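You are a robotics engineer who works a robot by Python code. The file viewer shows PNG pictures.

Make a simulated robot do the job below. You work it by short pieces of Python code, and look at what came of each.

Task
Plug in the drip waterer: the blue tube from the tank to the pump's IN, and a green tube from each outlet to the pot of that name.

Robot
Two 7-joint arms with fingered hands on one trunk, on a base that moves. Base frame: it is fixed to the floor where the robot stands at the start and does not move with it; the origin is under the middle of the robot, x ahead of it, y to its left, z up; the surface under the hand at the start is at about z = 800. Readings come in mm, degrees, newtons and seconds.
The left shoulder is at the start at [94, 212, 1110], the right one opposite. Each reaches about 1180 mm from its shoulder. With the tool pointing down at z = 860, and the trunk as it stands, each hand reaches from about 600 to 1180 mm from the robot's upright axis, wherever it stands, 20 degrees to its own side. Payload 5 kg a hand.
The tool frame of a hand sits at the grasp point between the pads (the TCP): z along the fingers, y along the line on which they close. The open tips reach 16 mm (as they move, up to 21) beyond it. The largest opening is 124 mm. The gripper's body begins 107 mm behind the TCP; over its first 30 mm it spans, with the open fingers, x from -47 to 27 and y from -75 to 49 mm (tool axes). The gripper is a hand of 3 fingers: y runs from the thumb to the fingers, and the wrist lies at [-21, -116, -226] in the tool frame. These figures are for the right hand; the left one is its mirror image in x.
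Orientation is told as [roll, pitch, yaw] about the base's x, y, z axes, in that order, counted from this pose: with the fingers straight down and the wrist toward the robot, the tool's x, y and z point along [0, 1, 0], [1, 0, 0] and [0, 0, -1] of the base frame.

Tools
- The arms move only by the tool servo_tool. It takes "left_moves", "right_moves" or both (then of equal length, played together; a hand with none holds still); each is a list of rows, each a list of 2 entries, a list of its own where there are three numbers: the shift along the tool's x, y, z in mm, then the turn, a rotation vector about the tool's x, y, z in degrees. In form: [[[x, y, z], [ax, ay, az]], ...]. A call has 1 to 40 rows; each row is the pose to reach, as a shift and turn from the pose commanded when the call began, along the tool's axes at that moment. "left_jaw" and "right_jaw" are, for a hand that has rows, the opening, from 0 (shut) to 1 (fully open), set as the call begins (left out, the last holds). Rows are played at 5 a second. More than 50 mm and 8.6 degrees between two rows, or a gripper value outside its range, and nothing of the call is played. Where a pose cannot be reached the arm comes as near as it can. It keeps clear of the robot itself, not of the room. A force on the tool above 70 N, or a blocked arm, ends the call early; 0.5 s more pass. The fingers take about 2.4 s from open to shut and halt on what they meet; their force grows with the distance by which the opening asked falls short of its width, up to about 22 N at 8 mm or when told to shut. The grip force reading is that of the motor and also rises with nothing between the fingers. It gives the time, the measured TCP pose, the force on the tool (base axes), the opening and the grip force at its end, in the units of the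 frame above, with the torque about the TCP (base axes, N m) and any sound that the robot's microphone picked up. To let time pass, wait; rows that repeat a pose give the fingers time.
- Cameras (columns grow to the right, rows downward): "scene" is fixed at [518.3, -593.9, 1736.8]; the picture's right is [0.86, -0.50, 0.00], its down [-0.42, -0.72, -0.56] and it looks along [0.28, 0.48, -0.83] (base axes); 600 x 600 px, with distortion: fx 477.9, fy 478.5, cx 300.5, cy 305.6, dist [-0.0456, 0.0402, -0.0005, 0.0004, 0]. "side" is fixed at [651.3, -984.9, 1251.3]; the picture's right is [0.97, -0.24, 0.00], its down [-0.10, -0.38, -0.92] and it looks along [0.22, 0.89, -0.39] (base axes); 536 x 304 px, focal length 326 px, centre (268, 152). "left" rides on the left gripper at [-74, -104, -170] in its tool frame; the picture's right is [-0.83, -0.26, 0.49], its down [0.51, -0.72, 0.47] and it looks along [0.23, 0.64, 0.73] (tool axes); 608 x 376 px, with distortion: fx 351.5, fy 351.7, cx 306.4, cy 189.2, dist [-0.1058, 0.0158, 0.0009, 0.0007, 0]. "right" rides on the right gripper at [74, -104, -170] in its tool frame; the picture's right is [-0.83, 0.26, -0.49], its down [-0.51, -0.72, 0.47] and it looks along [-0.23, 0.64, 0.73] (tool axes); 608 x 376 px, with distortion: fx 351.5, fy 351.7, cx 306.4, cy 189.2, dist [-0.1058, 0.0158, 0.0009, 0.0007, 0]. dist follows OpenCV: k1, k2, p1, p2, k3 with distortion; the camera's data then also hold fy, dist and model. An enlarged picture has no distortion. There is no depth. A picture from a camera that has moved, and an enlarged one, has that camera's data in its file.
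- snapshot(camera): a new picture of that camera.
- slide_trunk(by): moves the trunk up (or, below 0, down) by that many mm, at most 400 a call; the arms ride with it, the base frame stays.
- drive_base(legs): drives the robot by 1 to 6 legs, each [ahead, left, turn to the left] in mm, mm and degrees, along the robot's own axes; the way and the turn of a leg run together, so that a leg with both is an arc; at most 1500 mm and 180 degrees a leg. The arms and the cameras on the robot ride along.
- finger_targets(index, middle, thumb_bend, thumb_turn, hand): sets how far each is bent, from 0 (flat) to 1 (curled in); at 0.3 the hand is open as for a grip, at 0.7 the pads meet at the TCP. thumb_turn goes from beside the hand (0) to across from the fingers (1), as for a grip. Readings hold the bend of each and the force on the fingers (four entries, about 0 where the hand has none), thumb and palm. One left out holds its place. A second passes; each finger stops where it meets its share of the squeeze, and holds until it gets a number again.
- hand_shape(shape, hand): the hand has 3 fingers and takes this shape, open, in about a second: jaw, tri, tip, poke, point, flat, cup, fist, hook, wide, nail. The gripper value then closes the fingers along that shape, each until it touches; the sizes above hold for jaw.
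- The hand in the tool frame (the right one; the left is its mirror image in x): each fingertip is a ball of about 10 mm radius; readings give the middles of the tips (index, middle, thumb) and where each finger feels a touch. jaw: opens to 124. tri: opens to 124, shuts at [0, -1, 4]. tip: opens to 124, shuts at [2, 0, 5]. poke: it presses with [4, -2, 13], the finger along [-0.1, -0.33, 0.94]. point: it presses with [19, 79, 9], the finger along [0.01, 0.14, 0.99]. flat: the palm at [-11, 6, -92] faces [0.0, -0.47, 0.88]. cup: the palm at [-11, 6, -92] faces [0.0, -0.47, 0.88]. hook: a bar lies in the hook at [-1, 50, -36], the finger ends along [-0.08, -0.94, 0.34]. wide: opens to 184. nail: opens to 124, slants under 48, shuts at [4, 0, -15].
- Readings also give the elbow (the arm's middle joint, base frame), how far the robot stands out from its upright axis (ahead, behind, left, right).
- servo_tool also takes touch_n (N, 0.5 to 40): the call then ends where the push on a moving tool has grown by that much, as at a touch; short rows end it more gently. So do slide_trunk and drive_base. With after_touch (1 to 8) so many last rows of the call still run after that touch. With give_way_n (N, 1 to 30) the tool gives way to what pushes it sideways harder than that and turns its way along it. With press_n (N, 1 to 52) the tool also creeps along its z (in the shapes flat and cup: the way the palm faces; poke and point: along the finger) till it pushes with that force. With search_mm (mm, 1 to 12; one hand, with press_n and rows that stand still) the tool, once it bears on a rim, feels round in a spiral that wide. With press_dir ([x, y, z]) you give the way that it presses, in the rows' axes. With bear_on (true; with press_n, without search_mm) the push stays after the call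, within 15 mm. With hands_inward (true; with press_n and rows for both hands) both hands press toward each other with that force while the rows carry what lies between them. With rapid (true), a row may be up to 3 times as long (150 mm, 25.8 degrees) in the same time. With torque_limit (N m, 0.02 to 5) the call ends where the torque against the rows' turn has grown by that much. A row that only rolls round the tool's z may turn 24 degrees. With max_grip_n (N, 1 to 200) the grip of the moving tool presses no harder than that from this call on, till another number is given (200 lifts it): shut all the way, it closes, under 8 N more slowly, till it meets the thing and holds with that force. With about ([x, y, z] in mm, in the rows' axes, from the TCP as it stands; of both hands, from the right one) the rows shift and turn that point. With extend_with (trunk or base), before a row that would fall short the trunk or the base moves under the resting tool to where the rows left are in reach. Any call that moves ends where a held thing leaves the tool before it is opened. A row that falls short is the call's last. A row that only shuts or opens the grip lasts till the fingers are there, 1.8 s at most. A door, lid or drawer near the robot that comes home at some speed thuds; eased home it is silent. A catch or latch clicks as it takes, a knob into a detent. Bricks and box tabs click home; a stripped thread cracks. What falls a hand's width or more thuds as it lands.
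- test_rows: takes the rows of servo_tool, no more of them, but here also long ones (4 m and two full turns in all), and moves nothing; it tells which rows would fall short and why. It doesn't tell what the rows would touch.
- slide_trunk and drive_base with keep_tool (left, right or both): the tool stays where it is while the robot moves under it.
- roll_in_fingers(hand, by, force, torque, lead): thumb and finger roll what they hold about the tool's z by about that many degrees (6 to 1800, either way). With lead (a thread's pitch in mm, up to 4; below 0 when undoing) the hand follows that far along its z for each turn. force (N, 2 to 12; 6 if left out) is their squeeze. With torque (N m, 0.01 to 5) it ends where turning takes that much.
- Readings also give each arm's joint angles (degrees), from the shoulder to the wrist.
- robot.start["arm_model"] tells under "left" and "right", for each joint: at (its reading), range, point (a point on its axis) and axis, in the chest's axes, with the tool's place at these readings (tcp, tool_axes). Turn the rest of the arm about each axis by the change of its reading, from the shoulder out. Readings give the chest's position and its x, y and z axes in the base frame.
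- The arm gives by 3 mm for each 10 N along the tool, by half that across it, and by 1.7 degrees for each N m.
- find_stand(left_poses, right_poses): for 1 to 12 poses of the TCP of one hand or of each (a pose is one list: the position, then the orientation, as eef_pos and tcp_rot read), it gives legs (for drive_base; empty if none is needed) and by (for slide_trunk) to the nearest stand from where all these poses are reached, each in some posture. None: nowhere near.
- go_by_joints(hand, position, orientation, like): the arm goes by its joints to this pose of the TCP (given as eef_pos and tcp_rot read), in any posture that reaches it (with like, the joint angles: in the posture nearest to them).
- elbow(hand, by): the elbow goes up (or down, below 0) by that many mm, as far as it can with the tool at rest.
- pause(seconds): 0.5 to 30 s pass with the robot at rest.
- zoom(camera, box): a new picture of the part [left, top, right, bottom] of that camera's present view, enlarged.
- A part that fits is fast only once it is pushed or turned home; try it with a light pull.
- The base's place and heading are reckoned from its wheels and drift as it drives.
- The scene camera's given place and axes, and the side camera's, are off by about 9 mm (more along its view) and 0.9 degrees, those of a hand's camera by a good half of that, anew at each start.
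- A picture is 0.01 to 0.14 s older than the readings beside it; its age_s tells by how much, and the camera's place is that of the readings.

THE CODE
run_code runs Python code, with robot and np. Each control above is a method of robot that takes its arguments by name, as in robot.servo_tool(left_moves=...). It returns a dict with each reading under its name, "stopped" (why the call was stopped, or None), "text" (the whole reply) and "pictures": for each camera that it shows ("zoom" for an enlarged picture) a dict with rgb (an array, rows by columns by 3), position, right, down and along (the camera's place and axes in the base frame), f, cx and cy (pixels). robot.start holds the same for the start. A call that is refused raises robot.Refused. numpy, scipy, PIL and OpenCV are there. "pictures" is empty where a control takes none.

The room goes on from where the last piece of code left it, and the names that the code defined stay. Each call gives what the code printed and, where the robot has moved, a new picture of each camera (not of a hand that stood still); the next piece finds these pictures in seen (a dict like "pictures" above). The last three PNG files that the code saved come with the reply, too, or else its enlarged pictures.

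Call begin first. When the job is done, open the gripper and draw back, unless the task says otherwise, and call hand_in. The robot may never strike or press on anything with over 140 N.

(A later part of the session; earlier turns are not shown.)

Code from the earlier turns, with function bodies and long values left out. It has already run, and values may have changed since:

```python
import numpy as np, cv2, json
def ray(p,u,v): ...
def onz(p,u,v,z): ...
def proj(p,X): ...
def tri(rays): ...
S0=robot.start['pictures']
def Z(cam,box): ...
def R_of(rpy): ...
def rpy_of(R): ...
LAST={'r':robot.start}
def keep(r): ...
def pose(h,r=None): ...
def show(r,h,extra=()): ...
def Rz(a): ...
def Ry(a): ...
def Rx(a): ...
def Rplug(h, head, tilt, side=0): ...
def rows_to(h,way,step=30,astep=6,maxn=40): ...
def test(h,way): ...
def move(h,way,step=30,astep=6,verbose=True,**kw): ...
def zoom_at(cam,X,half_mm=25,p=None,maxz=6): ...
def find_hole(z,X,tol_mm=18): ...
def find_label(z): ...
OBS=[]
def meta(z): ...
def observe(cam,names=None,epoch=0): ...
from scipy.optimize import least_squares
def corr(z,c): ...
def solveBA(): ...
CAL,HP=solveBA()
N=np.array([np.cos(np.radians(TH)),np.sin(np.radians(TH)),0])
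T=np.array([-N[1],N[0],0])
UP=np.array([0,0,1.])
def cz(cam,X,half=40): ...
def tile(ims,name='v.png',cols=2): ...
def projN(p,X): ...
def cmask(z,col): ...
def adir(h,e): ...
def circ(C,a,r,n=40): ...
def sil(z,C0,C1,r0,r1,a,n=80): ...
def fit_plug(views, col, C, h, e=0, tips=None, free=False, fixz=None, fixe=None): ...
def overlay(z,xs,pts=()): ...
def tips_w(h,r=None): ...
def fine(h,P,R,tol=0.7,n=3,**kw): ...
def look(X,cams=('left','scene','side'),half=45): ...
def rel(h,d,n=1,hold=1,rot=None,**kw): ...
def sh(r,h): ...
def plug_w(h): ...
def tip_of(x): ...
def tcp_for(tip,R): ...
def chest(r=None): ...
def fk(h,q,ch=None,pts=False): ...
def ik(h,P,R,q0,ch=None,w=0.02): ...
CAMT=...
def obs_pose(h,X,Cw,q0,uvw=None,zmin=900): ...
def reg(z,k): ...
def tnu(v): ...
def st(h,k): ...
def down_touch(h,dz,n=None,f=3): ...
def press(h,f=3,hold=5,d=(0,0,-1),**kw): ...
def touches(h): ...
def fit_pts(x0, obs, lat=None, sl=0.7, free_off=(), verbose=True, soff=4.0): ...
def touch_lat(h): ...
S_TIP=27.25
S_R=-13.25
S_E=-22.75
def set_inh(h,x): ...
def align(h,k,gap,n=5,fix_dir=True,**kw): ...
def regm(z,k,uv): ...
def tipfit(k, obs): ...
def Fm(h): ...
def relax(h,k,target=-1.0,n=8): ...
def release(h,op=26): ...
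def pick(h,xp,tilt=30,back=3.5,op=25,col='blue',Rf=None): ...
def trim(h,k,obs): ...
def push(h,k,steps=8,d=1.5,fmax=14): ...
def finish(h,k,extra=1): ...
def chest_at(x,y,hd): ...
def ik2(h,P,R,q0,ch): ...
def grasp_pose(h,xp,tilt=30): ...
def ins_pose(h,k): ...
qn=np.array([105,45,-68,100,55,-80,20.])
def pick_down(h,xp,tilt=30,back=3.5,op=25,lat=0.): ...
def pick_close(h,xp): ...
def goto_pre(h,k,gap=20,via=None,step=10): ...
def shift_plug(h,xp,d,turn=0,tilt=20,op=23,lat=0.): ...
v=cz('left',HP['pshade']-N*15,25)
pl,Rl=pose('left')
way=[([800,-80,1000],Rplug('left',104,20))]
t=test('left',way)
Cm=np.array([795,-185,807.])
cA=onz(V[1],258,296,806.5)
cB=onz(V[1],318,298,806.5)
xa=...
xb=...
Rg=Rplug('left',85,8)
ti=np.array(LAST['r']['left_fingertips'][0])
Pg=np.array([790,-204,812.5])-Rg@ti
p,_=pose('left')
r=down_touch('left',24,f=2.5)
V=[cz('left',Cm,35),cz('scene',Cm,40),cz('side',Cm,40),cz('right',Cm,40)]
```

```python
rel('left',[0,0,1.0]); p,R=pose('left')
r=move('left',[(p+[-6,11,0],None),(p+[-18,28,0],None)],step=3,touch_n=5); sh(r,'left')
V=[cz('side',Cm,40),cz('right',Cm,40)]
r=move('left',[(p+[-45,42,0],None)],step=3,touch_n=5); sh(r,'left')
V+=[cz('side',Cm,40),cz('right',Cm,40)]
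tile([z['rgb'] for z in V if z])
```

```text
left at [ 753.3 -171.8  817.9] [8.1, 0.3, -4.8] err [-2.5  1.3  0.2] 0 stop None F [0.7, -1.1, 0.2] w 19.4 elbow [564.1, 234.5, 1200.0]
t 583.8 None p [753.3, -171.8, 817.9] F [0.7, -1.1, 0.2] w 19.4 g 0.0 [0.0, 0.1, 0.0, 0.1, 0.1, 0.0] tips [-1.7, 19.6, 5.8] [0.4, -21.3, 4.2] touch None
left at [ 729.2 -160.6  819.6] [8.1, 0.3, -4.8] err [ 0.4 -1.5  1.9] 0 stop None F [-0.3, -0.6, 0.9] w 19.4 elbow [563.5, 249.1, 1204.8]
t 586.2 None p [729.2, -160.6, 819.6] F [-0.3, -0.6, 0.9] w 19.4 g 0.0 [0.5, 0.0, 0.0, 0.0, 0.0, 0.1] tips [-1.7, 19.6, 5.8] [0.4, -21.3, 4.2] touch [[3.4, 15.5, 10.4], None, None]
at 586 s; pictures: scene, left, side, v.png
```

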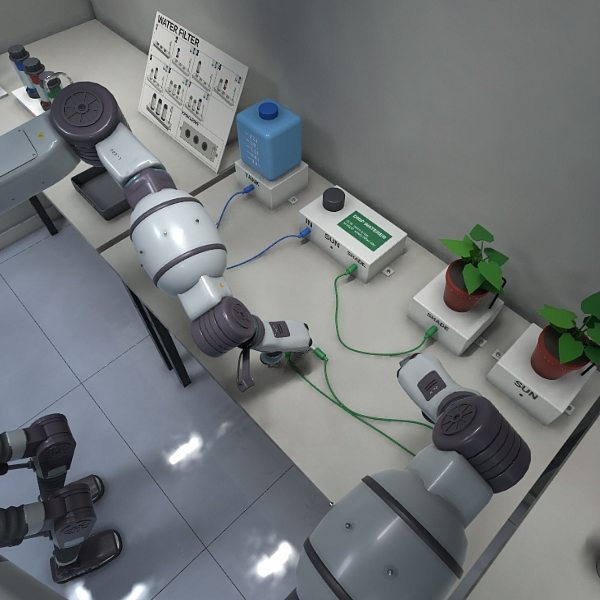

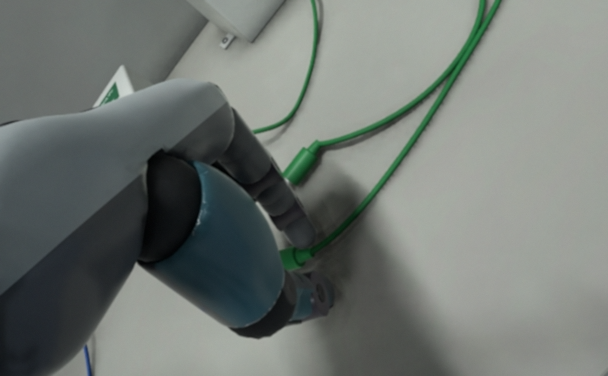

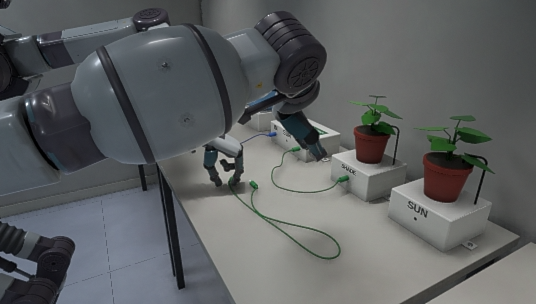

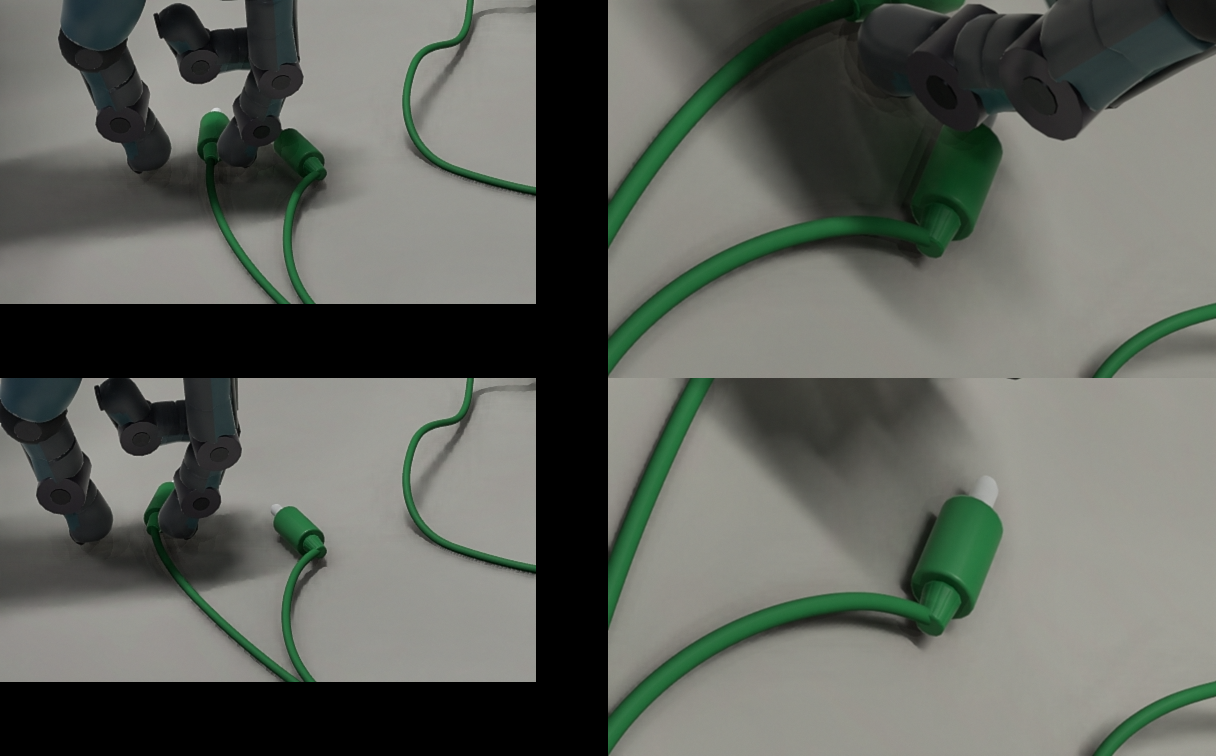

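```python
r=rel('left',[4,-2,0]); r=rel('left',[0,0,110],n=6)
keep(robot.hand_shape(shape='nail',hand='left')); rel('left',[0,0,0],hold=11,left_jaw=25/124)
p,R=pose('left'); move('left',[([760,-20,1000],Rplug('left',85,20))],step=20)
Cm=np.array([775,-160,807.])
V=[cz('left',Cm,50),cz('scene',Cm,50),cz('side',Cm,50)]
xb=fit_plug(V,'green',xb[:3],xb[3],0,fixz=806.3,fixe=0); xa=fit_plug(V,'green',np.array([748,-142,806.3]),60,0,fixz=806.3,fixe=0); print(xa,xb)
way=[([800,-520,1100],R_of([-10,-10,-15]))]
t=test('right',way); print(t[:200])
if 'every row' in t: move('right',way,step=20,astep=5)
tile([overlay(z,[xa,xb]) for z in V[:2]])
```

```text
left at [ 759.2  -20.5 1002.7] [19.9, 0.1, -5.2] err [-0.8 -0.5  2.7] 0.2 stop None F [-0.2, -0.5, 0.4] w 25.5 elbow [506.8, 347.1, 1319.2]
[ 747.5 -141.1  806.    68.1   -0.1] [ 804.2 -181.   806.1  104.5   -0.1]
every row is in reach
right fingertips at the last pose, as now bent (base frame): [[820.0, -519.0, 1118.0], [785.0, -519.0, 1157.0], [775.0, -508.0, 1111.0]]
right at [ 799.1 -519.1 1101.2] [-9.7, -10.0, -15.3] err [-0.9  0.9  1.2] 0.4 stop None F [-0.2, -0.4, -0.4] w 26.7 elbow [281.6, -651.2, 1151.5]
at 601 s; pictures: scene, right, left, side, v.png
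```

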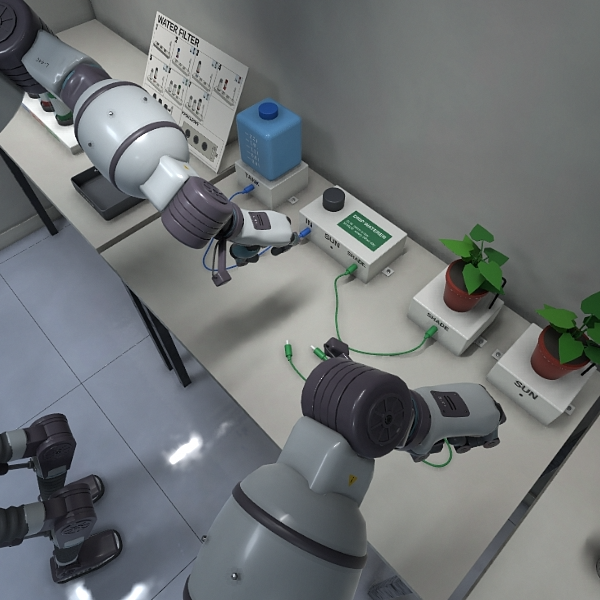

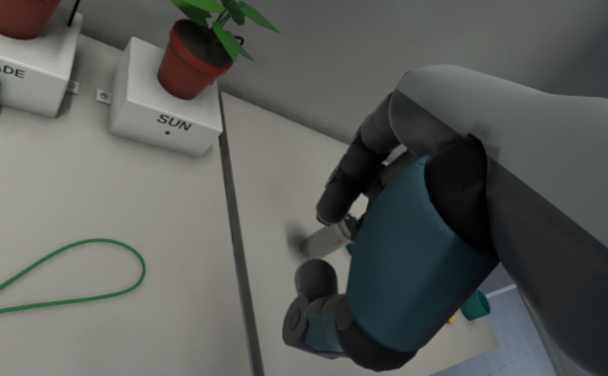

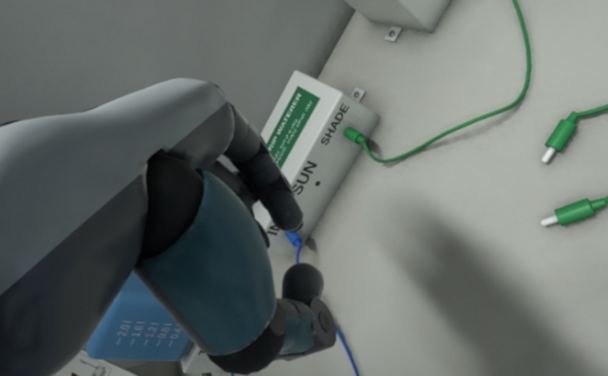

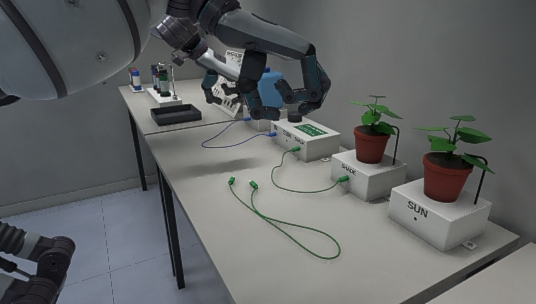

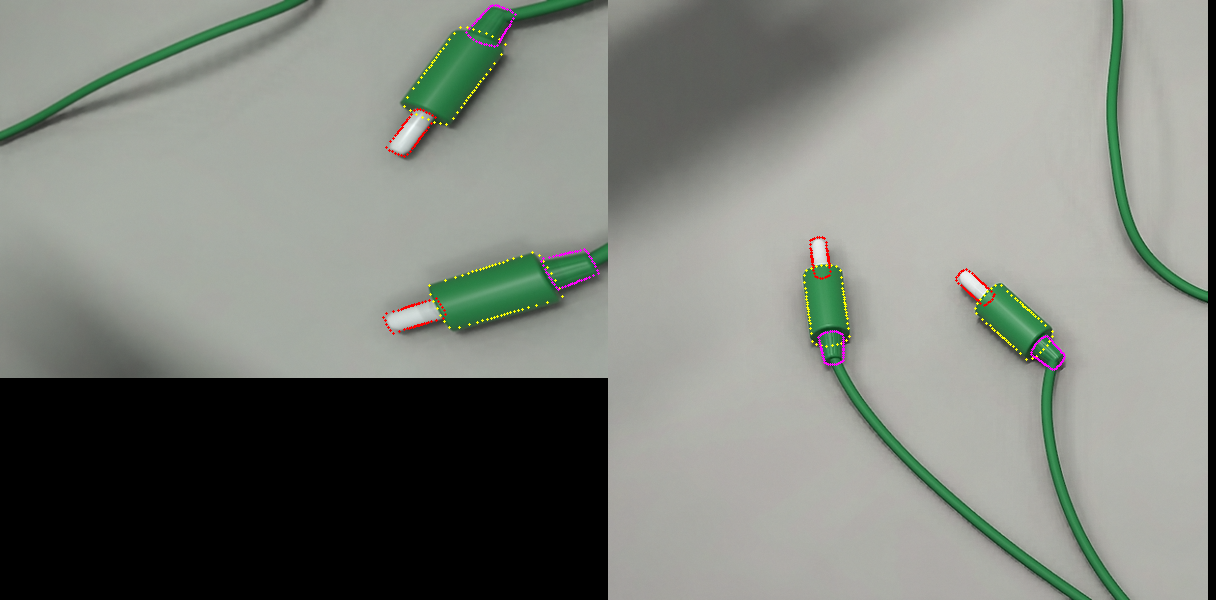

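```python
observe('right')
pr_=corr(robot.snapshot(camera='right')['pictures']['right'],CAL['right'])
print('cartridge base',onz(pr_,305,248,800),tnu(onz(pr_,305,248,800)))
way=[([790,-620,1120],R_of([-10,-15,-55]))]
t=test('right',way); print(t[:200])
if 'every row' in t: move('right',way,step=20,astep=5)
pr2_=corr(robot.snapshot(camera='right')['pictures']['right'],CAL['right'])
cp0,cR0=chest(); b0=np.array(LAST['r']['robot x, y, heading'])
for n_,t_,hd in [(0,-560,14),(0,-480,5),(30,-520,14),(0,-400,0),(0,-330,-8)]:
    b=N*n_+T*t_; ch=chest_at(b[0],b[1],hd); out=[]
    for P,R in [grasp_pose('left',xb),ins_pose('left','psun'),grasp_pose('left',xa),ins_pose('left','sun')]:
        q,e,m,el=ik2('left',P,R,qn,ch); out.append((float(round(e,1)),round(m),int(q[3]),int(el[2])))
    print(n_,t_,hd,out)
```

```text
right [('psun', np.float64(9.8), np.float64(8.1))]
cartridge base [1030.4 -788.3  800. ] [  806.4 -1016.3   800. ]
every row is in reach
right fingertips at the last pose, as now bent (base frame): [[807.0, -632.0, 1139.0], [777.0, -607.0, 1175.0], [779.0, -596.0, 1128.0]]
right at [ 790.5 -621.4 1119.6] [-10.2, -15.0, -54.6] err [ 0.5 -1.4 -0.4] 0.4 stop None F [0.2, 0.5, 0.4] w 26.7 elbow [321.4, -631.0, 1159.5]
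0 -560 14 [(0.0, 18, 115, 1064), (0.0, 33, 65, 989), (0.0, 17, 127, 1003), (0.0, 48, 65, 985)]
0 -480 5 [(0.0, 16, 117, 1108), (0.0, 38, 67, 989), (0.0, 12, 131, 1009), (0.0, 54, 77, 987)]
30 -520 14 [(0.0, 16, 118, 1101), (0.0, 32, 69, 990), (0.0, 12, 131, 991), (0.0, 53, 75, 985)]
0 -400 0 [(0.0, 15, 115, 1144), (0.0, 36, 63, 998), (0.0, 12, 132, 996), (0.0, 58, 84, 988)]
0 -330 -8 [(0.0, 15, 115, 1169), (0.0, 40, 61, 1004), (0.0, 10, 133, 1002), (0.0, 54, 90, 1012)]
at 603 s; pictures: scene, right, side, 910_zoom.png
```

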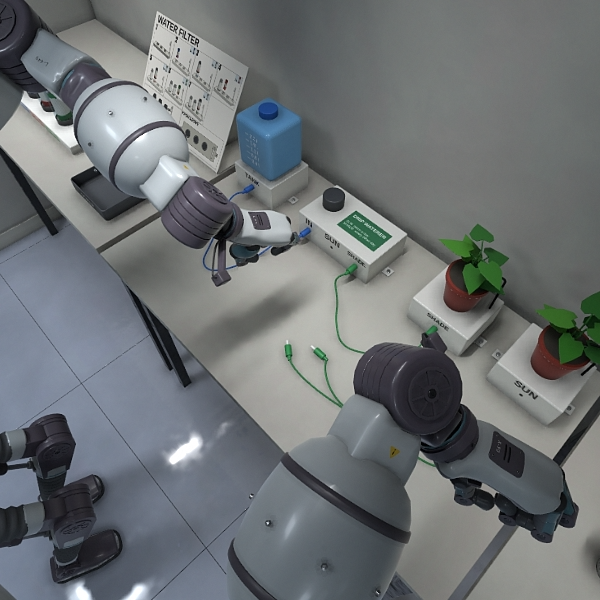

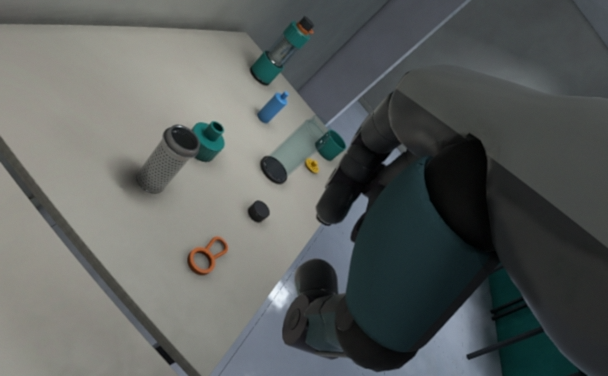

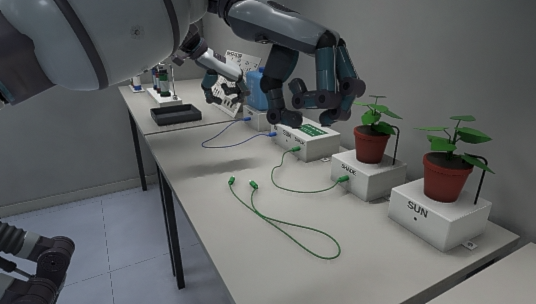

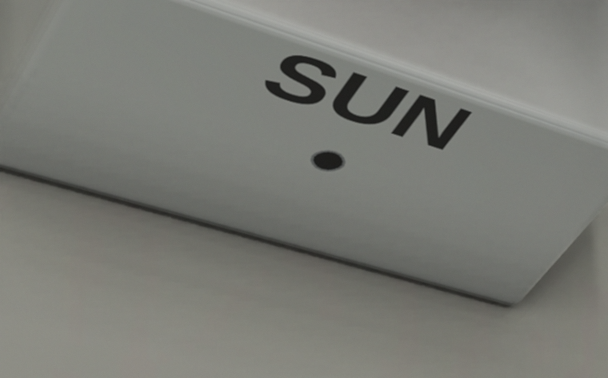

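```python
HP_old={k:v.copy() for k,v in HP.items()}
o=[o for o in OBS if o['k']=='psun']
X,e=tri([ray(corr(q['z'],CAL[q['cam']]),*q['uv']) for q in o]); print('psun',X,e,tnu(X),tnu(HP['pshade']))
way=[([740,-600,1230],R_of([-10,-55,-85]))]
t=test('right',way); print(t[:200])
if 'every row' in t:
    move('right',way,step=20,astep=5)
    pr3=robot.snapshot(camera='right')['pictures']['right']; print(proj(pr3,S0['side']['position']))
```

```text
psun [1102.1 -479.2  840. ] [1.25, 0.52, 0.99] [ 951.5 -734.1  840. ] [ 952.1 -513.8  838.9]
every row is in reach
right fingertips at the last pose, as now bent (base frame): [[747.0, -600.0, 1257.0], [733.0, -549.0, 1260.0], [743.0, -572.0, 1219.0]]
right at [ 739.9 -598.8 1230.6] [-9.3, -55.1, -85.4] err [-0.1  1.2  0.6] 0.4 stop None F [-0.4, 0.4, -0.5] w 26.7 elbow [491.9, -344.8, 889.5]
[288.2 221.6]
at 610 s; pictures: scene, right, side
```

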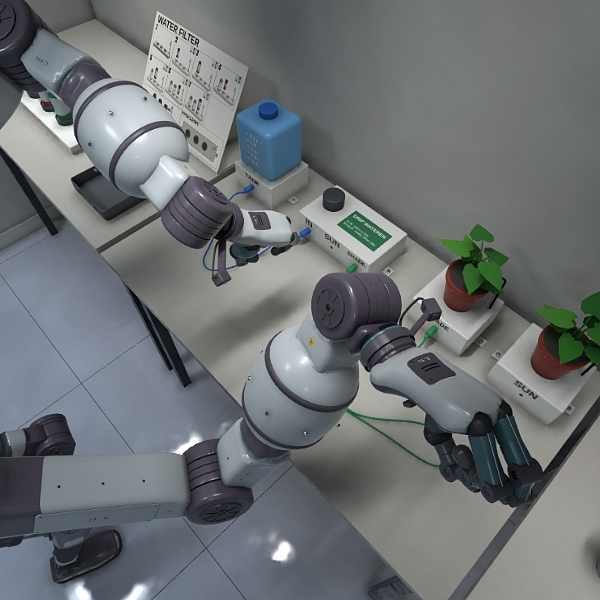

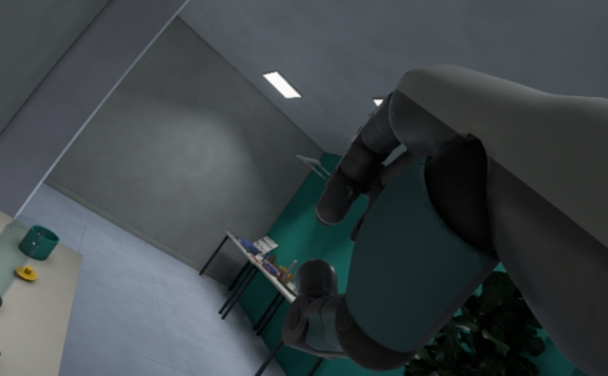

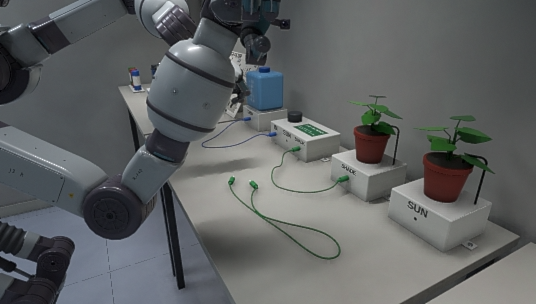

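```python
way=[([790,-600,1180],R_of([-10,-15,-55])),([780,-400,1130],R_of([-10,-10,10]))]
t=test('right',way); print(t[:100])
move('right',way[:1],step=20,astep=5)
if LAST['r']['right_elbow'][2]<1050:
    r=keep(robot.elbow(hand='right',by=1120-LAST['r']['right_elbow'][2])); print(r['right_elbow'])
move('right',way[1:],step=20,astep=5)
print(LAST['r']['right_joint angles'],LAST['r']['right_elbow'],LAST['r']['left_elbow'])
move('left',[([750,100,1050],Rplug('left',85,20))],step=20)
if LAST['r']['right_elbow'][2]>1030:
    r=keep(robot.drive_base(legs=[[80,-390,0]])); print(r['stopped'],r['robot x, y, heading'],r['left_eef_pos'],r['right_eef_pos'])
```

```text
every row is in reach
right fingertips at the last pose, as now bent (base frame): [[799.0, -391.0, 
right at [ 790.  -598.6 1179.8] [-10.2, -14.8, -55.4] err [ 0.   1.4 -0.2] 0.5 stop None F [-0.6, -0.3, -0.5] w 26.7 elbow [543.9, -303.7, 983.5]
[563.2, -150.9, 1074.1]
right at [ 780.4 -401.  1130. ] [-10.2, -10.0, 10.1] err [ 0.4 -1.   0. ] 0.2 stop None F [-0.3, -0.2, -0.5] w 26.7 elbow [549.3, -120.3, 1007.1]
[107.1, -14.0, 39.6, 106.9, -29.2, -115.0, -60.3] [549.3, -120.3, 1007.1] [509.1, 346.3, 1322.1]
left at [ 749.4   99.3 1049.9] [19.9, 0.0, -5.2] err [-0.6 -0.7 -0.1] 0.2 stop None F [0.1, -1.5, -0.3] w 25.7 elbow [461.2, 460.8, 1299.4]
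at 620 s; pictures: scene, right, left, side
```

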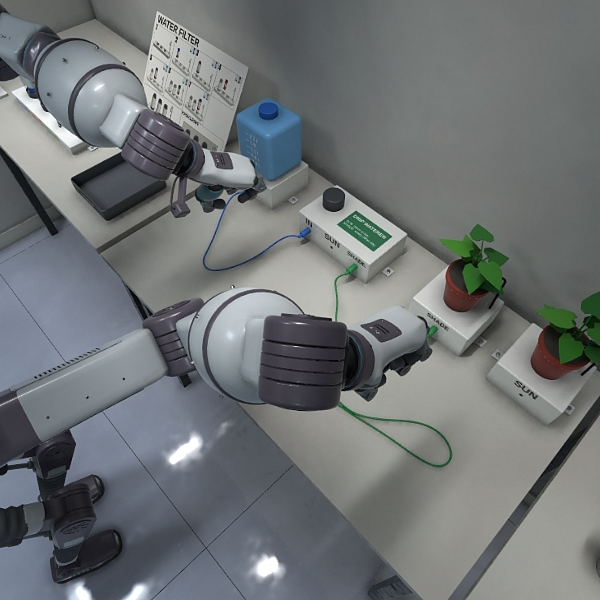

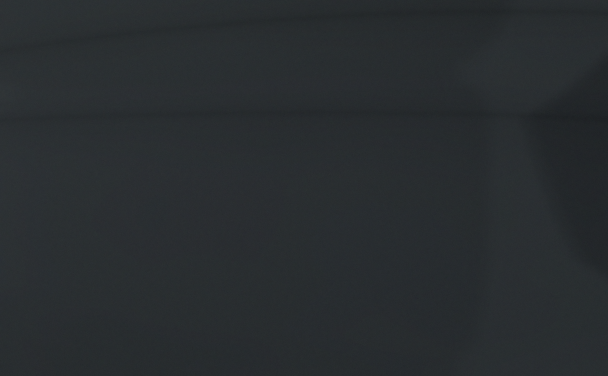

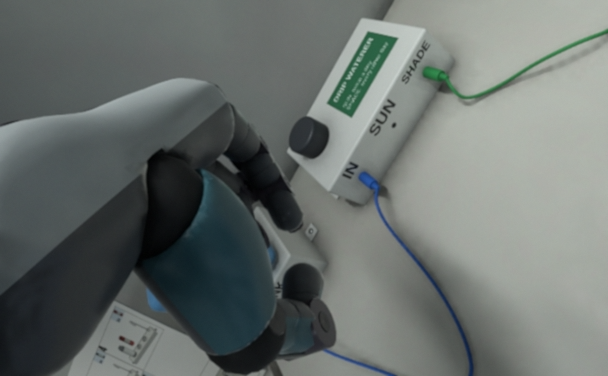

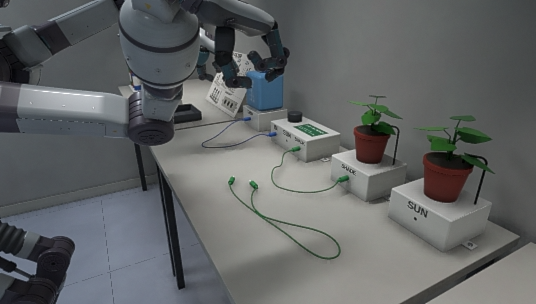

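```python
q_now=np.array(LAST['r']['right_joint angles']); print(LAST['r']['right_ft_force'],LAST['r']['right_wrist_torque'])
Pm2=np.array([760,-330,1150.]); Rm2=R_of([-20,-15,55])
qm,e,m,el=ik2('right',Pm2,Rm2,np.array([125,60,-75,100,85,-75,0.]),chest()); print(qm,e,m,el)
for s_ in np.linspace(0,1,6):
    p,R,P=fk('right',q_now+(qm-q_now)*s_,pts=True); print(p,'elbow',P[3],'wrist',P[5],'cam',p+R@CAMT['right'][0])
r=keep(robot.go_by_joints(hand='right',position=Pm2.tolist(),orientation=rpy_of(Rm2).tolist(),like=qm.tolist()))
print(r['stopped'],r['right_joint angles'],r['right_eef_pos'],r['right_elbow'],r['right_ft_force'])
```

```text
[0.5, 0.0, -0.2] [0.0, -0.02, 0.01]
[125.9  70.6 -64.7 106.6  96.3 -60.  -21.1] 0.007176062729576539 37.38775796066773 [ 281.9 -652.1 1138.4]
[ 780.  -400.5 1128.8] elbow [ 549.6 -118.9 1004.9] wrist [ 626.1 -408.8 1331.2] cam [ 635.  -321.8 1262.9]
[ 794.7 -420.5 1362.2] elbow [ 564.6 -248.2 1039.4] wrist [ 563.9 -381.7 1461.9] cam [ 607.1 -322.  1379. ]
[ 788.1 -338.8 1482.4] elbow [ 542.6 -373.2 1076.8] wrist [ 536.5 -326.2 1517.3] cam [ 589.5 -285.1 1429. ]
[ 800.5 -259.8 1445.2] elbow [ 485.6 -487.  1109.7] wrist [ 555.5 -296.  1503.3] cam [ 592.  -262.9 1403.9]
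[ 803.7 -261.3 1304.9] elbow [ 396.9 -582.5 1131.9] wrist [ 597.2 -330.5 1436.3] cam [ 595.1 -291.6 1332.5]
[ 760. -330. 1150.] elbow [ 281.9 -652.1 1138.4] wrist [ 616.6 -435.4 1331.7] cam [ 577.8 -367.5 1252.9]
None [125.5, 70.9, -65.5, 106.9, 96.1, -59.1, -21.3] [759.3, -329.5, 1150.0] [278.7, -654.5, 1144.5] [-0.1, 0.5, -0.5]
at 627 s; pictures: scene, right, side
```

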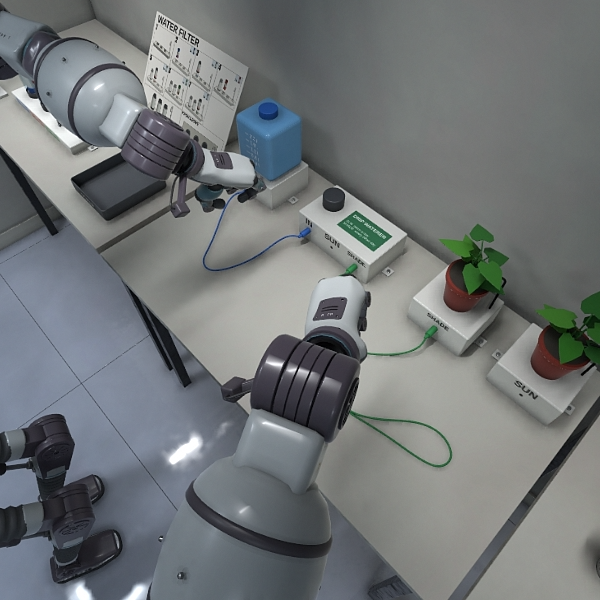

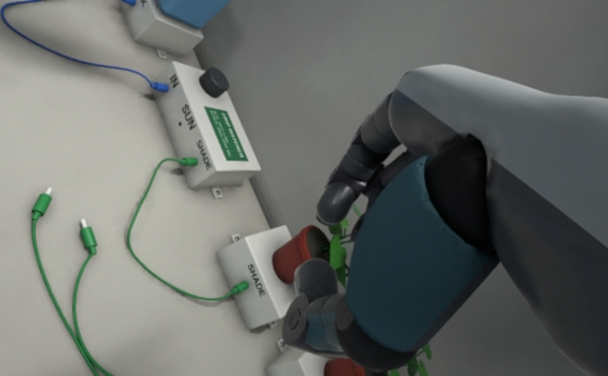

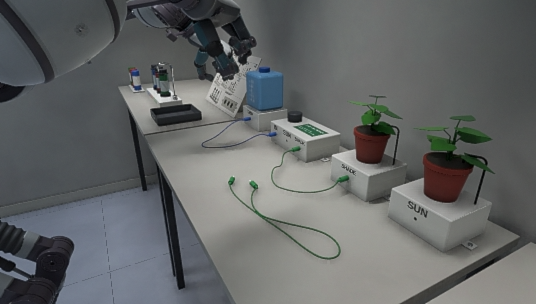

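```python
HP['psun']=np.array([1102.6,-478.9,838.9])
r=keep(robot.drive_base(legs=[[80,-390,0]])); print(r['stopped'],r['robot x, y, heading'],r['left_eef_pos'],r['right_eef_pos'])
n0=len(OBS)
observe('left',['sun','psun'],1); observe('right',['sun','psun'],1)
way=[([830,-170,980],Rplug('left',60,20))]
if 'every row' in test('left',way): move('left',way,step=20)
observe('left',['sun','psun'],1)
way=[([860,-620,1080],R_of([-10,-15,25]))]
if 'every row' in test('right',way): move('right',way,step=20)
observe('right',['sun','psun'],1)
def reloc(ep):
    O=[o for o in OBS if o['ep']==ep]; c=np.array([1000,-200,0.])
    def tf(y,X): return Rz(y[2])@(X-c)+c+[y[0],y[1],y[3]]
    def res(y):
        out=[]
        for o in O:
            q=corr(o['z'],CAL[o['cam']]); X=tf(y,HP[o['k']]); d=(X-q['position'])@q['along']; out+=list((proj(q,X)-o['uv'])*d/q['f'])
        return np.r_[out,y[3]*2]
    s=least_squares(res,np.zeros(4),loss='soft_l1'); print(s.x.round(2).tolist(),[o['cam'][0]+o['k'] for o in O],s.fun)
    return s.x,tf
y,tf=reloc(1)
```

```text
None [79.6, -385.9, -0.1] [828.3, -289.0, 1048.0] [837.1, -717.8, 1151.5]
left [('psun', np.float64(3.3), np.float64(8.5))]
right [('psun', np.float64(10.4), np.float64(7.4))]
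left at [ 831.5 -171.6  981.1] [20.4, 0.2, -29.9] err [ 1.5 -1.6  1.1] 0.5 stop None F [-0.9, -0.4, -0.7] w 25.7 elbow [452.9, 201.1, 1222.3]
left []
right at [ 860.1 -617.4 1080.6] [-9.6, -15.2, 24.6] err [0.1 2.6 0.6] 0.5 stop None F [-0.1, -0.8, 0.1] w 26.8 elbow [431.0, -1002.8, 1140.3]
right [('psun', np.float64(9.6), np.float64(7.6))]
[0.06, 1.27, 0.11, -0.21] ['lpsun', 'rpsun', 'rpsun'] [ 0.1 -1.3 -1.6 -1.2  0.9 -0.5 -0.4]
at 635 s; pictures: scene, right, left, side, 934_zoom.png, 938_zoom.png, 942_zoom.png
```

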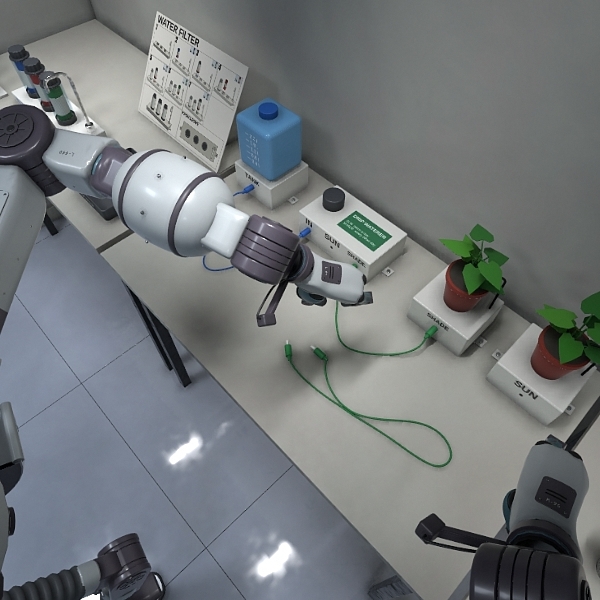

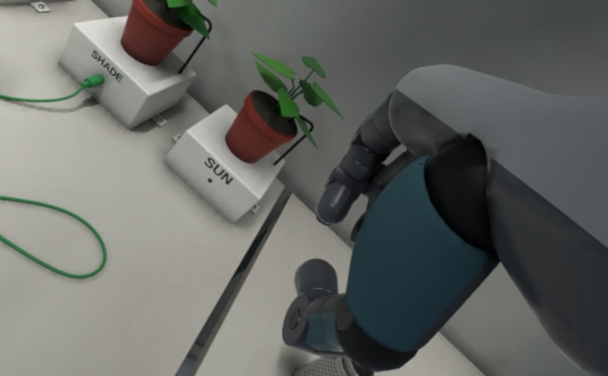

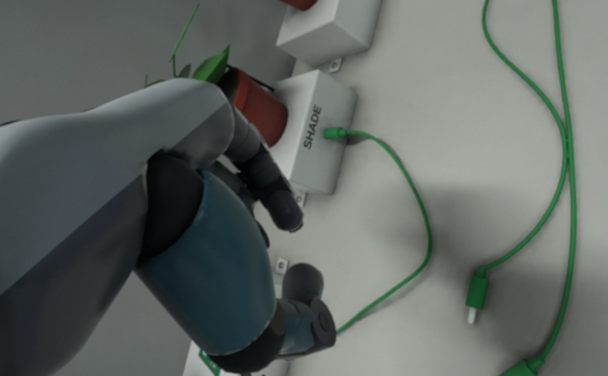

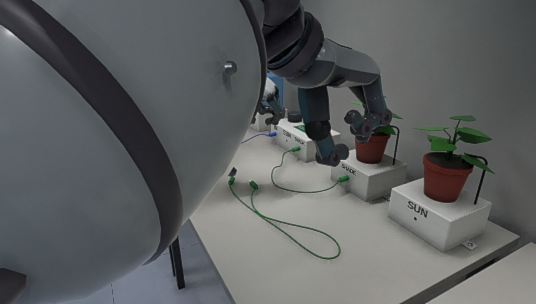

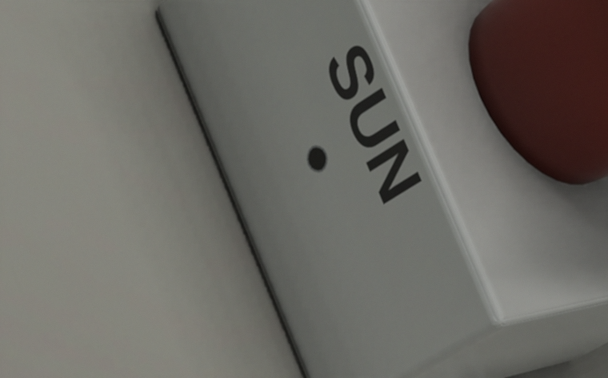

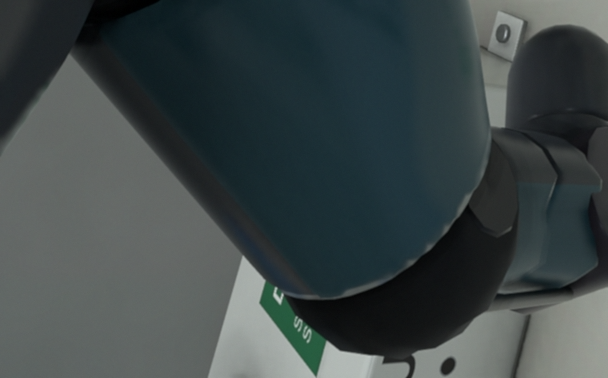

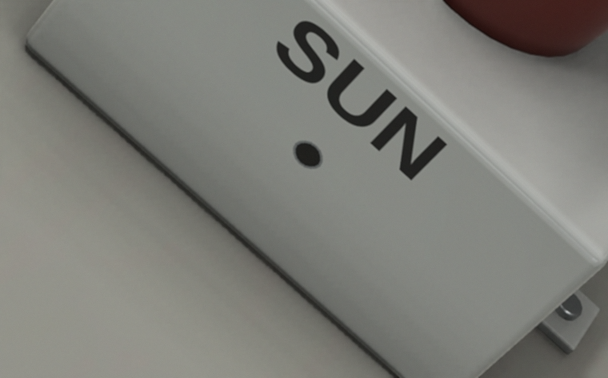

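```python
way=[([815,-130,915],Rplug('left',104,25))]
t=test('left',way); print(t[:100]); move('left',way,step=20)
observe('left',['sun','psun'],1)
y,tf=reloc(1)
V=[cz('left',xb[:3],30),cz('scene',xb[:3],30),cz('side',xb[:3],30)]
xb2=fit_plug(V[:1],'green',xb[:3],xb[3],0,fixz=806.3,fixe=0); print(xb,xb2)
P,R=grasp_pose('left',xb); P2,R2=ins_pose('left','psun')
print(test('left',[(P+[0,0,60],R),(P,R),(P+[0,0,80],R),([900,-330,900],Rplug('left',60,30)),(P2-N*60,R2),(P2+N*15,R2)])[:200])
tile([overlay(z,[xb]) for z in V[:2]])
```

```text
every row is in reach
left fingertips at the last pose, as now bent (base frame): [[838.0, -135.0, 9
left at [ 813.6 -130.5  916. ] [24.7, -0.1, 13.7] err [-1.4 -0.5  1. ] 0.4 stop None F [-0.1, 0.7, -0.1] w 25.7 elbow [510.5, 151.5, 1217.3]
left []
[0.06, 1.27, 0.11, -0.21] ['lpsun', 'rpsun', 'rpsun'] [ 0.1 -1.3 -1.6 -1.2  0.9 -0.5 -0.4]
[ 804.2 -181.   806.1  104.5   -0.1] [ 803.3 -179.9  806.3  104.7   -0. ]
every row is in reach
left fingertips at the last pose, as now bent (base frame): [[1104.0, -501.0, 843.0], [1092.0, -475.0, 889.0], [1093.0, -456.0, 846.0]]
at 637 s; pictures: scene, left, side, v.png
```

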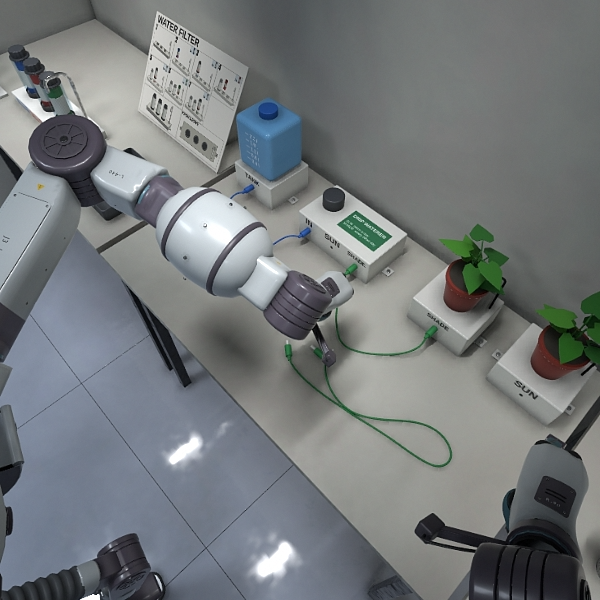

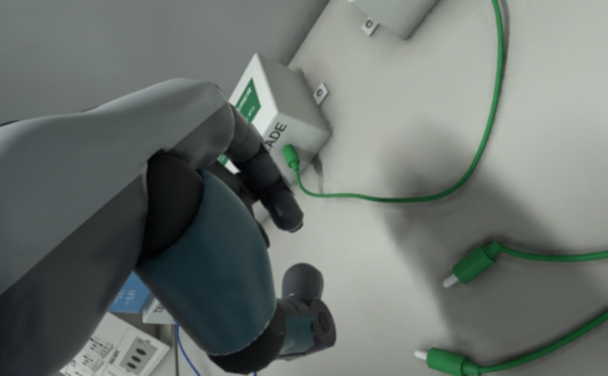

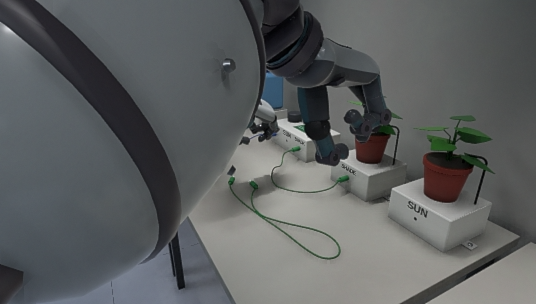

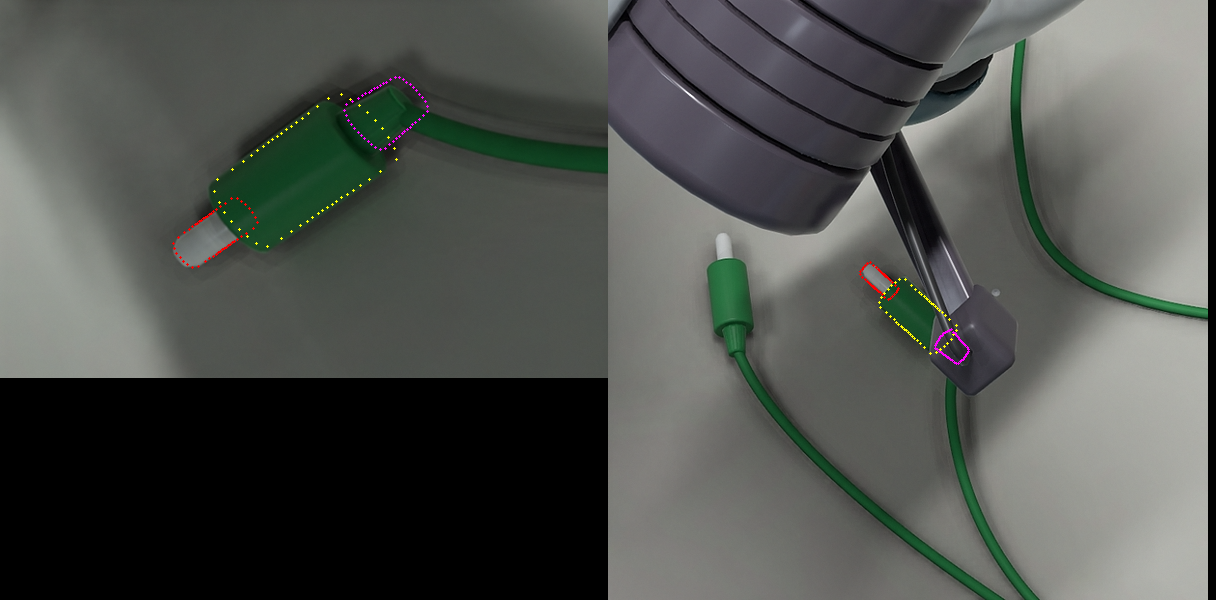

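```python
for k in HP: HP[k]=HP[k]+np.array([0,1.0,0])
pick_down('left',xb2,tilt=31,op=24,back=4.0)
if pose('left')[0][2]<803.5: vv=pick_close('left',xb2)
else: tile([cz('left',xb2[:3],50)['rgb'],cz('scene',xb2[:3],50)['rgb']])
```

```text
left at [ 801.9 -170.   824.5] [30.9, -0.1, 14.7] err [-0.   2.  -0.5] 0.1 stop None F [0.1, -0.4, 0.3] w 25.7 elbow [568.0, 89.9, 1185.5]
t 643.9 stopped in row 17 (left hand): the force on the tool changed by as much as was asked; the commanded pose now lies on the row's line, as far along as the tool got p [800.8, -173.3, 801.1] F [0.4, 0.4, 1.4] w 24.0 g 0.1 [2.0, 0.1, 0.0, 0.0, 0.1, 0.0] tips [-5.3, 22.3, -13.7] [-3.6, -22.6, -16.6] touch [[-8.8, 16.0, -3.7], None, None]
expected z 800.9999869108794 [[ 825.3 -178.9  810.2]
 [ 781.8 -190.3  813.4]] [[818.7, -178.4, 799.8], None, None]
t 647.4 None p [800.7, -173.3, 800.6] F [0.37, 0.37, 3.11] w 11.3 g 5.2 [5.0, 0.0, 0.0, 0.0, 2.4, 0.0] tips [-6.1, 14.2, -14.8] [-3.7, -16.5, -17.8] touch [[-7.9, 6.8, -8.0], None, [-4.8, -8.2, -15.3]]
t 648.7 None p [801.2, -172.0, 807.8] F [-0.13, 0.0, 0.11] w 8.2 g 2.9 [2.5, 0.0, 0.1, 0.1, 2.8, 0.0] tips [-5.9, 12.8, -14.2] [-2.5, -16.2, -16.1] touch [[-5.8, 6.3, -10.9], None, [-5.6, -8.2, -14.0]]
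t 650.4 None p [801.2, -172.0, 807.8] F [-0.02, -0.03, 0.0] w 8.2 g 5.7 [4.5, 0.1, 0.0, 0.0, 4.7, 0.0] tips [-5.9, 12.8, -14.2] [-2.5, -16.2, -16.1] touch [[-3.1, 5.9, -9.7], None, [-3.7, -7.3, -11.8]]
t 652.1 None p [801.2, -172.0, 807.8] F [-0.09, -0.11, -0.3] w 8.1 g 10.3 [8.7, 0.0, 0.0, 0.0, 8.8, 0.1] tips [-5.9, 12.8, -14.2] [-2.9, -15.1, -16.2] touch [[-2.1, 5.5, -7.6], None, [-1.1, -9.2, -9.8]]
{'c': array([-4.3, -1.5, -6.5]), 'a': array([ 0.9, -0. ,  0.5])}
at 652 s; pictures: scene, left, side, v.png
```

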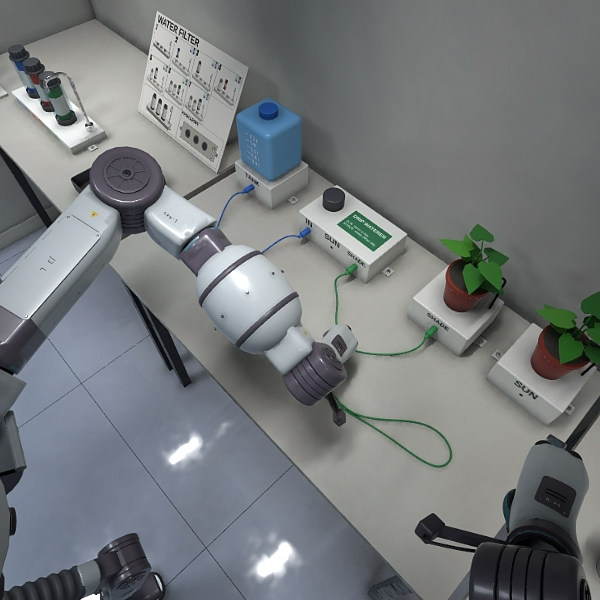

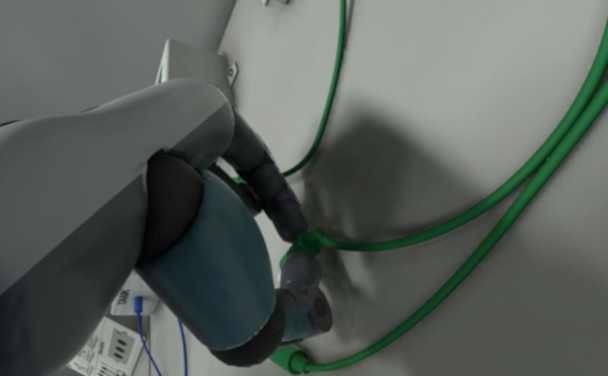

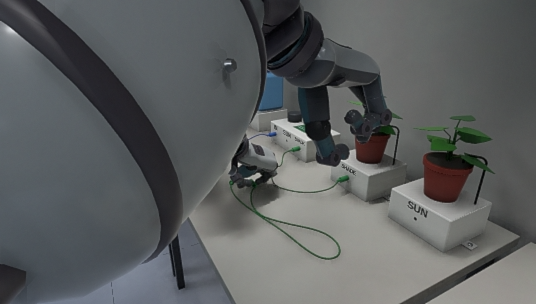

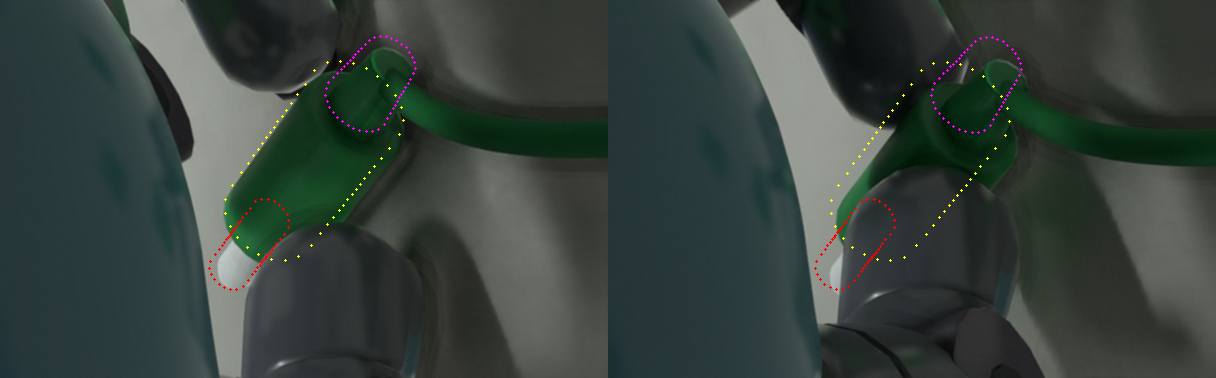

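```python
Xs=HP['psun']-N*15
qo3,po3,Ro3=obs_pose('right',Xs,Xs-T*330-N*90+UP*280,np.array([120,45,-80,80,140,-65,85.]),uvw=[-0.35,-0.15],zmin=1040)
print(tnu(po3),tnu(fk('right',qo3,pts=True)[2][5]))
print(LAST['r']['right_joint angles'])
print(test('right',[(po3+[-30,0,60],Ro3),(po3,Ro3)])[:300])
```

```text
q [126.5  42.3 -88.4  50.5 143.5 -91.  114.8] tcp [ 997.2 -645.1 1039.9] [-87.7  72.7 176.4] cam [1081.1 -823.6 1119.3] uv [183.4 136. ] elbow [ 546.7 -895.2 1135. ] wrist [ 988.3 -869.5 1159.5]
[ 809.2 -869.3 1039.9] [  745.8 -1084.7  1159.5]
[126.0, 61.0, -72.6, 115.5, 64.1, -66.0, 31.3]
every row is in reach
right fingertips at the last pose, as now bent (base frame): [[992.0, -660.0, 1018.0], [980.0, -700.0, 1049.0], [1004.0, -661.0, 1063.0]]
at 652 s; pictures: scene, side
```

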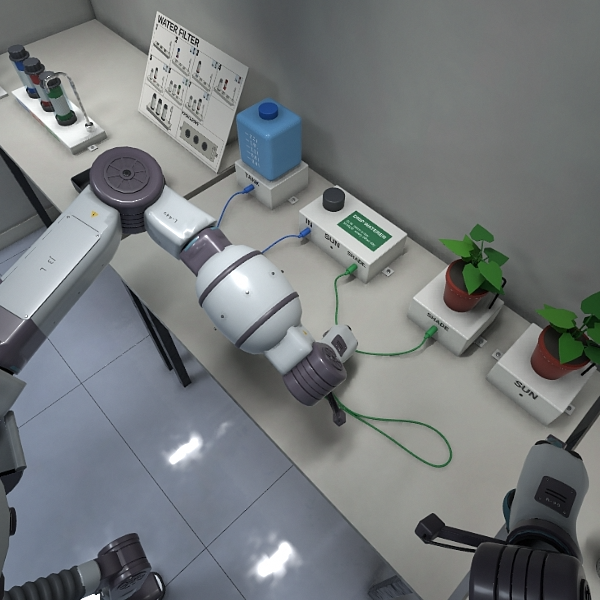

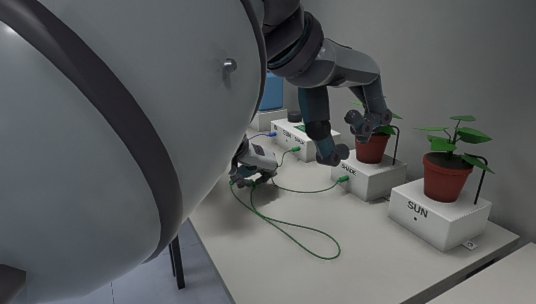

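```python
po3=po3-T*15
move('right',[(po3+[-30,0,60],Ro3)],step=15,astep=5); move('right',[(po3,Ro3)],step=15)
p,R=pose('left')
way=[(p+[5,-5,40],None),([850,-235,885],Rplug('left',85,31)),([935,-310,895],Rplug('left',55,31))]
t=test('left',way); print(t[:60])
r=move('left',way,step=10,astep=4); sh(r,'left')
goto_pre('left','psun',via=[([990,-410,875],Rplug('left',30,31))])
x=plug_w('left'); print(x,LAST['r']['left_joint angles'])
V=[cz('right',HP['psun']-N*30,35),cz('left',x[:3],22)]
tile([z['rgb'] for z in V[:2]]+[overlay(z,[x],[HP['psun']]) for z in V])
```

```text
right at [ 971.1 -659.9 1100.1] [-87.6, 72.7, 176.6] err [ 0.2 -0.2  0.2] 0.1 stop None F [0.0, -0.1, -0.5] w 26.8 elbow [534.1, -912.9, 1108.1]
right at [ 999.8 -658.4 1040.4] [-87.7, 72.8, 176.6] err [-1.1  1.3  0.5] 0.3 stop None F [-0.3, 0.1, 0.1] w 26.8 elbow [553.0, -884.0, 1087.2]
every row is in reach
left fingertips at the last pose, as n
left at [ 935.7 -311.2  893.9] [31.1, 0.3, -34.8] err [ 0.7 -1.2 -1.1] 0.4 stop None F [-0.5, 0.4, 0.3] w 6.9 elbow [582.4, 51.8, 1214.1]
t 666.5 None p [935.7, -311.2, 893.9] F [-0.5, 0.4, 0.3] w 6.9 g 10.1 [8.5, 0.0, 0.0, 0.1, 8.6, 0.1] tips [-7.3, 12.2, -13.6] [-4.3, -16.4, -16.3] touch [[-1.4, 5.6, -8.4], None, [-2.6, -8.4, -9.6]]
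left at [1062.6 -490.2  836.3] [30.8, 0.1, -76.1] err [-1.4 -1.   0.8] 0.3 stop None F [0.3, -0.5, -0.6] w 7.0 elbow [641.7, -90.6, 1147.3]
t 672.0 None p [1062.6, -490.2, 836.3] F [0.3, -0.5, -0.6] w 7.0 g 9.9 [9.7, 0.1, 0.0, 0.0, 9.8, 0.0] tips [-7.3, 12.2, -13.6] [-4.3, -16.4, -16.3] touch [[-2.4, 5.9, -7.7], None, [-2.4, -9.2, -8.8]]
[1055.4 -490.4  839.7   13.9   -0.1] [129.0, 14.5, -108.9, 67.4, 87.8, -29.8, -26.8]
at 672 s; pictures: scene, right, left, side, v.png
```

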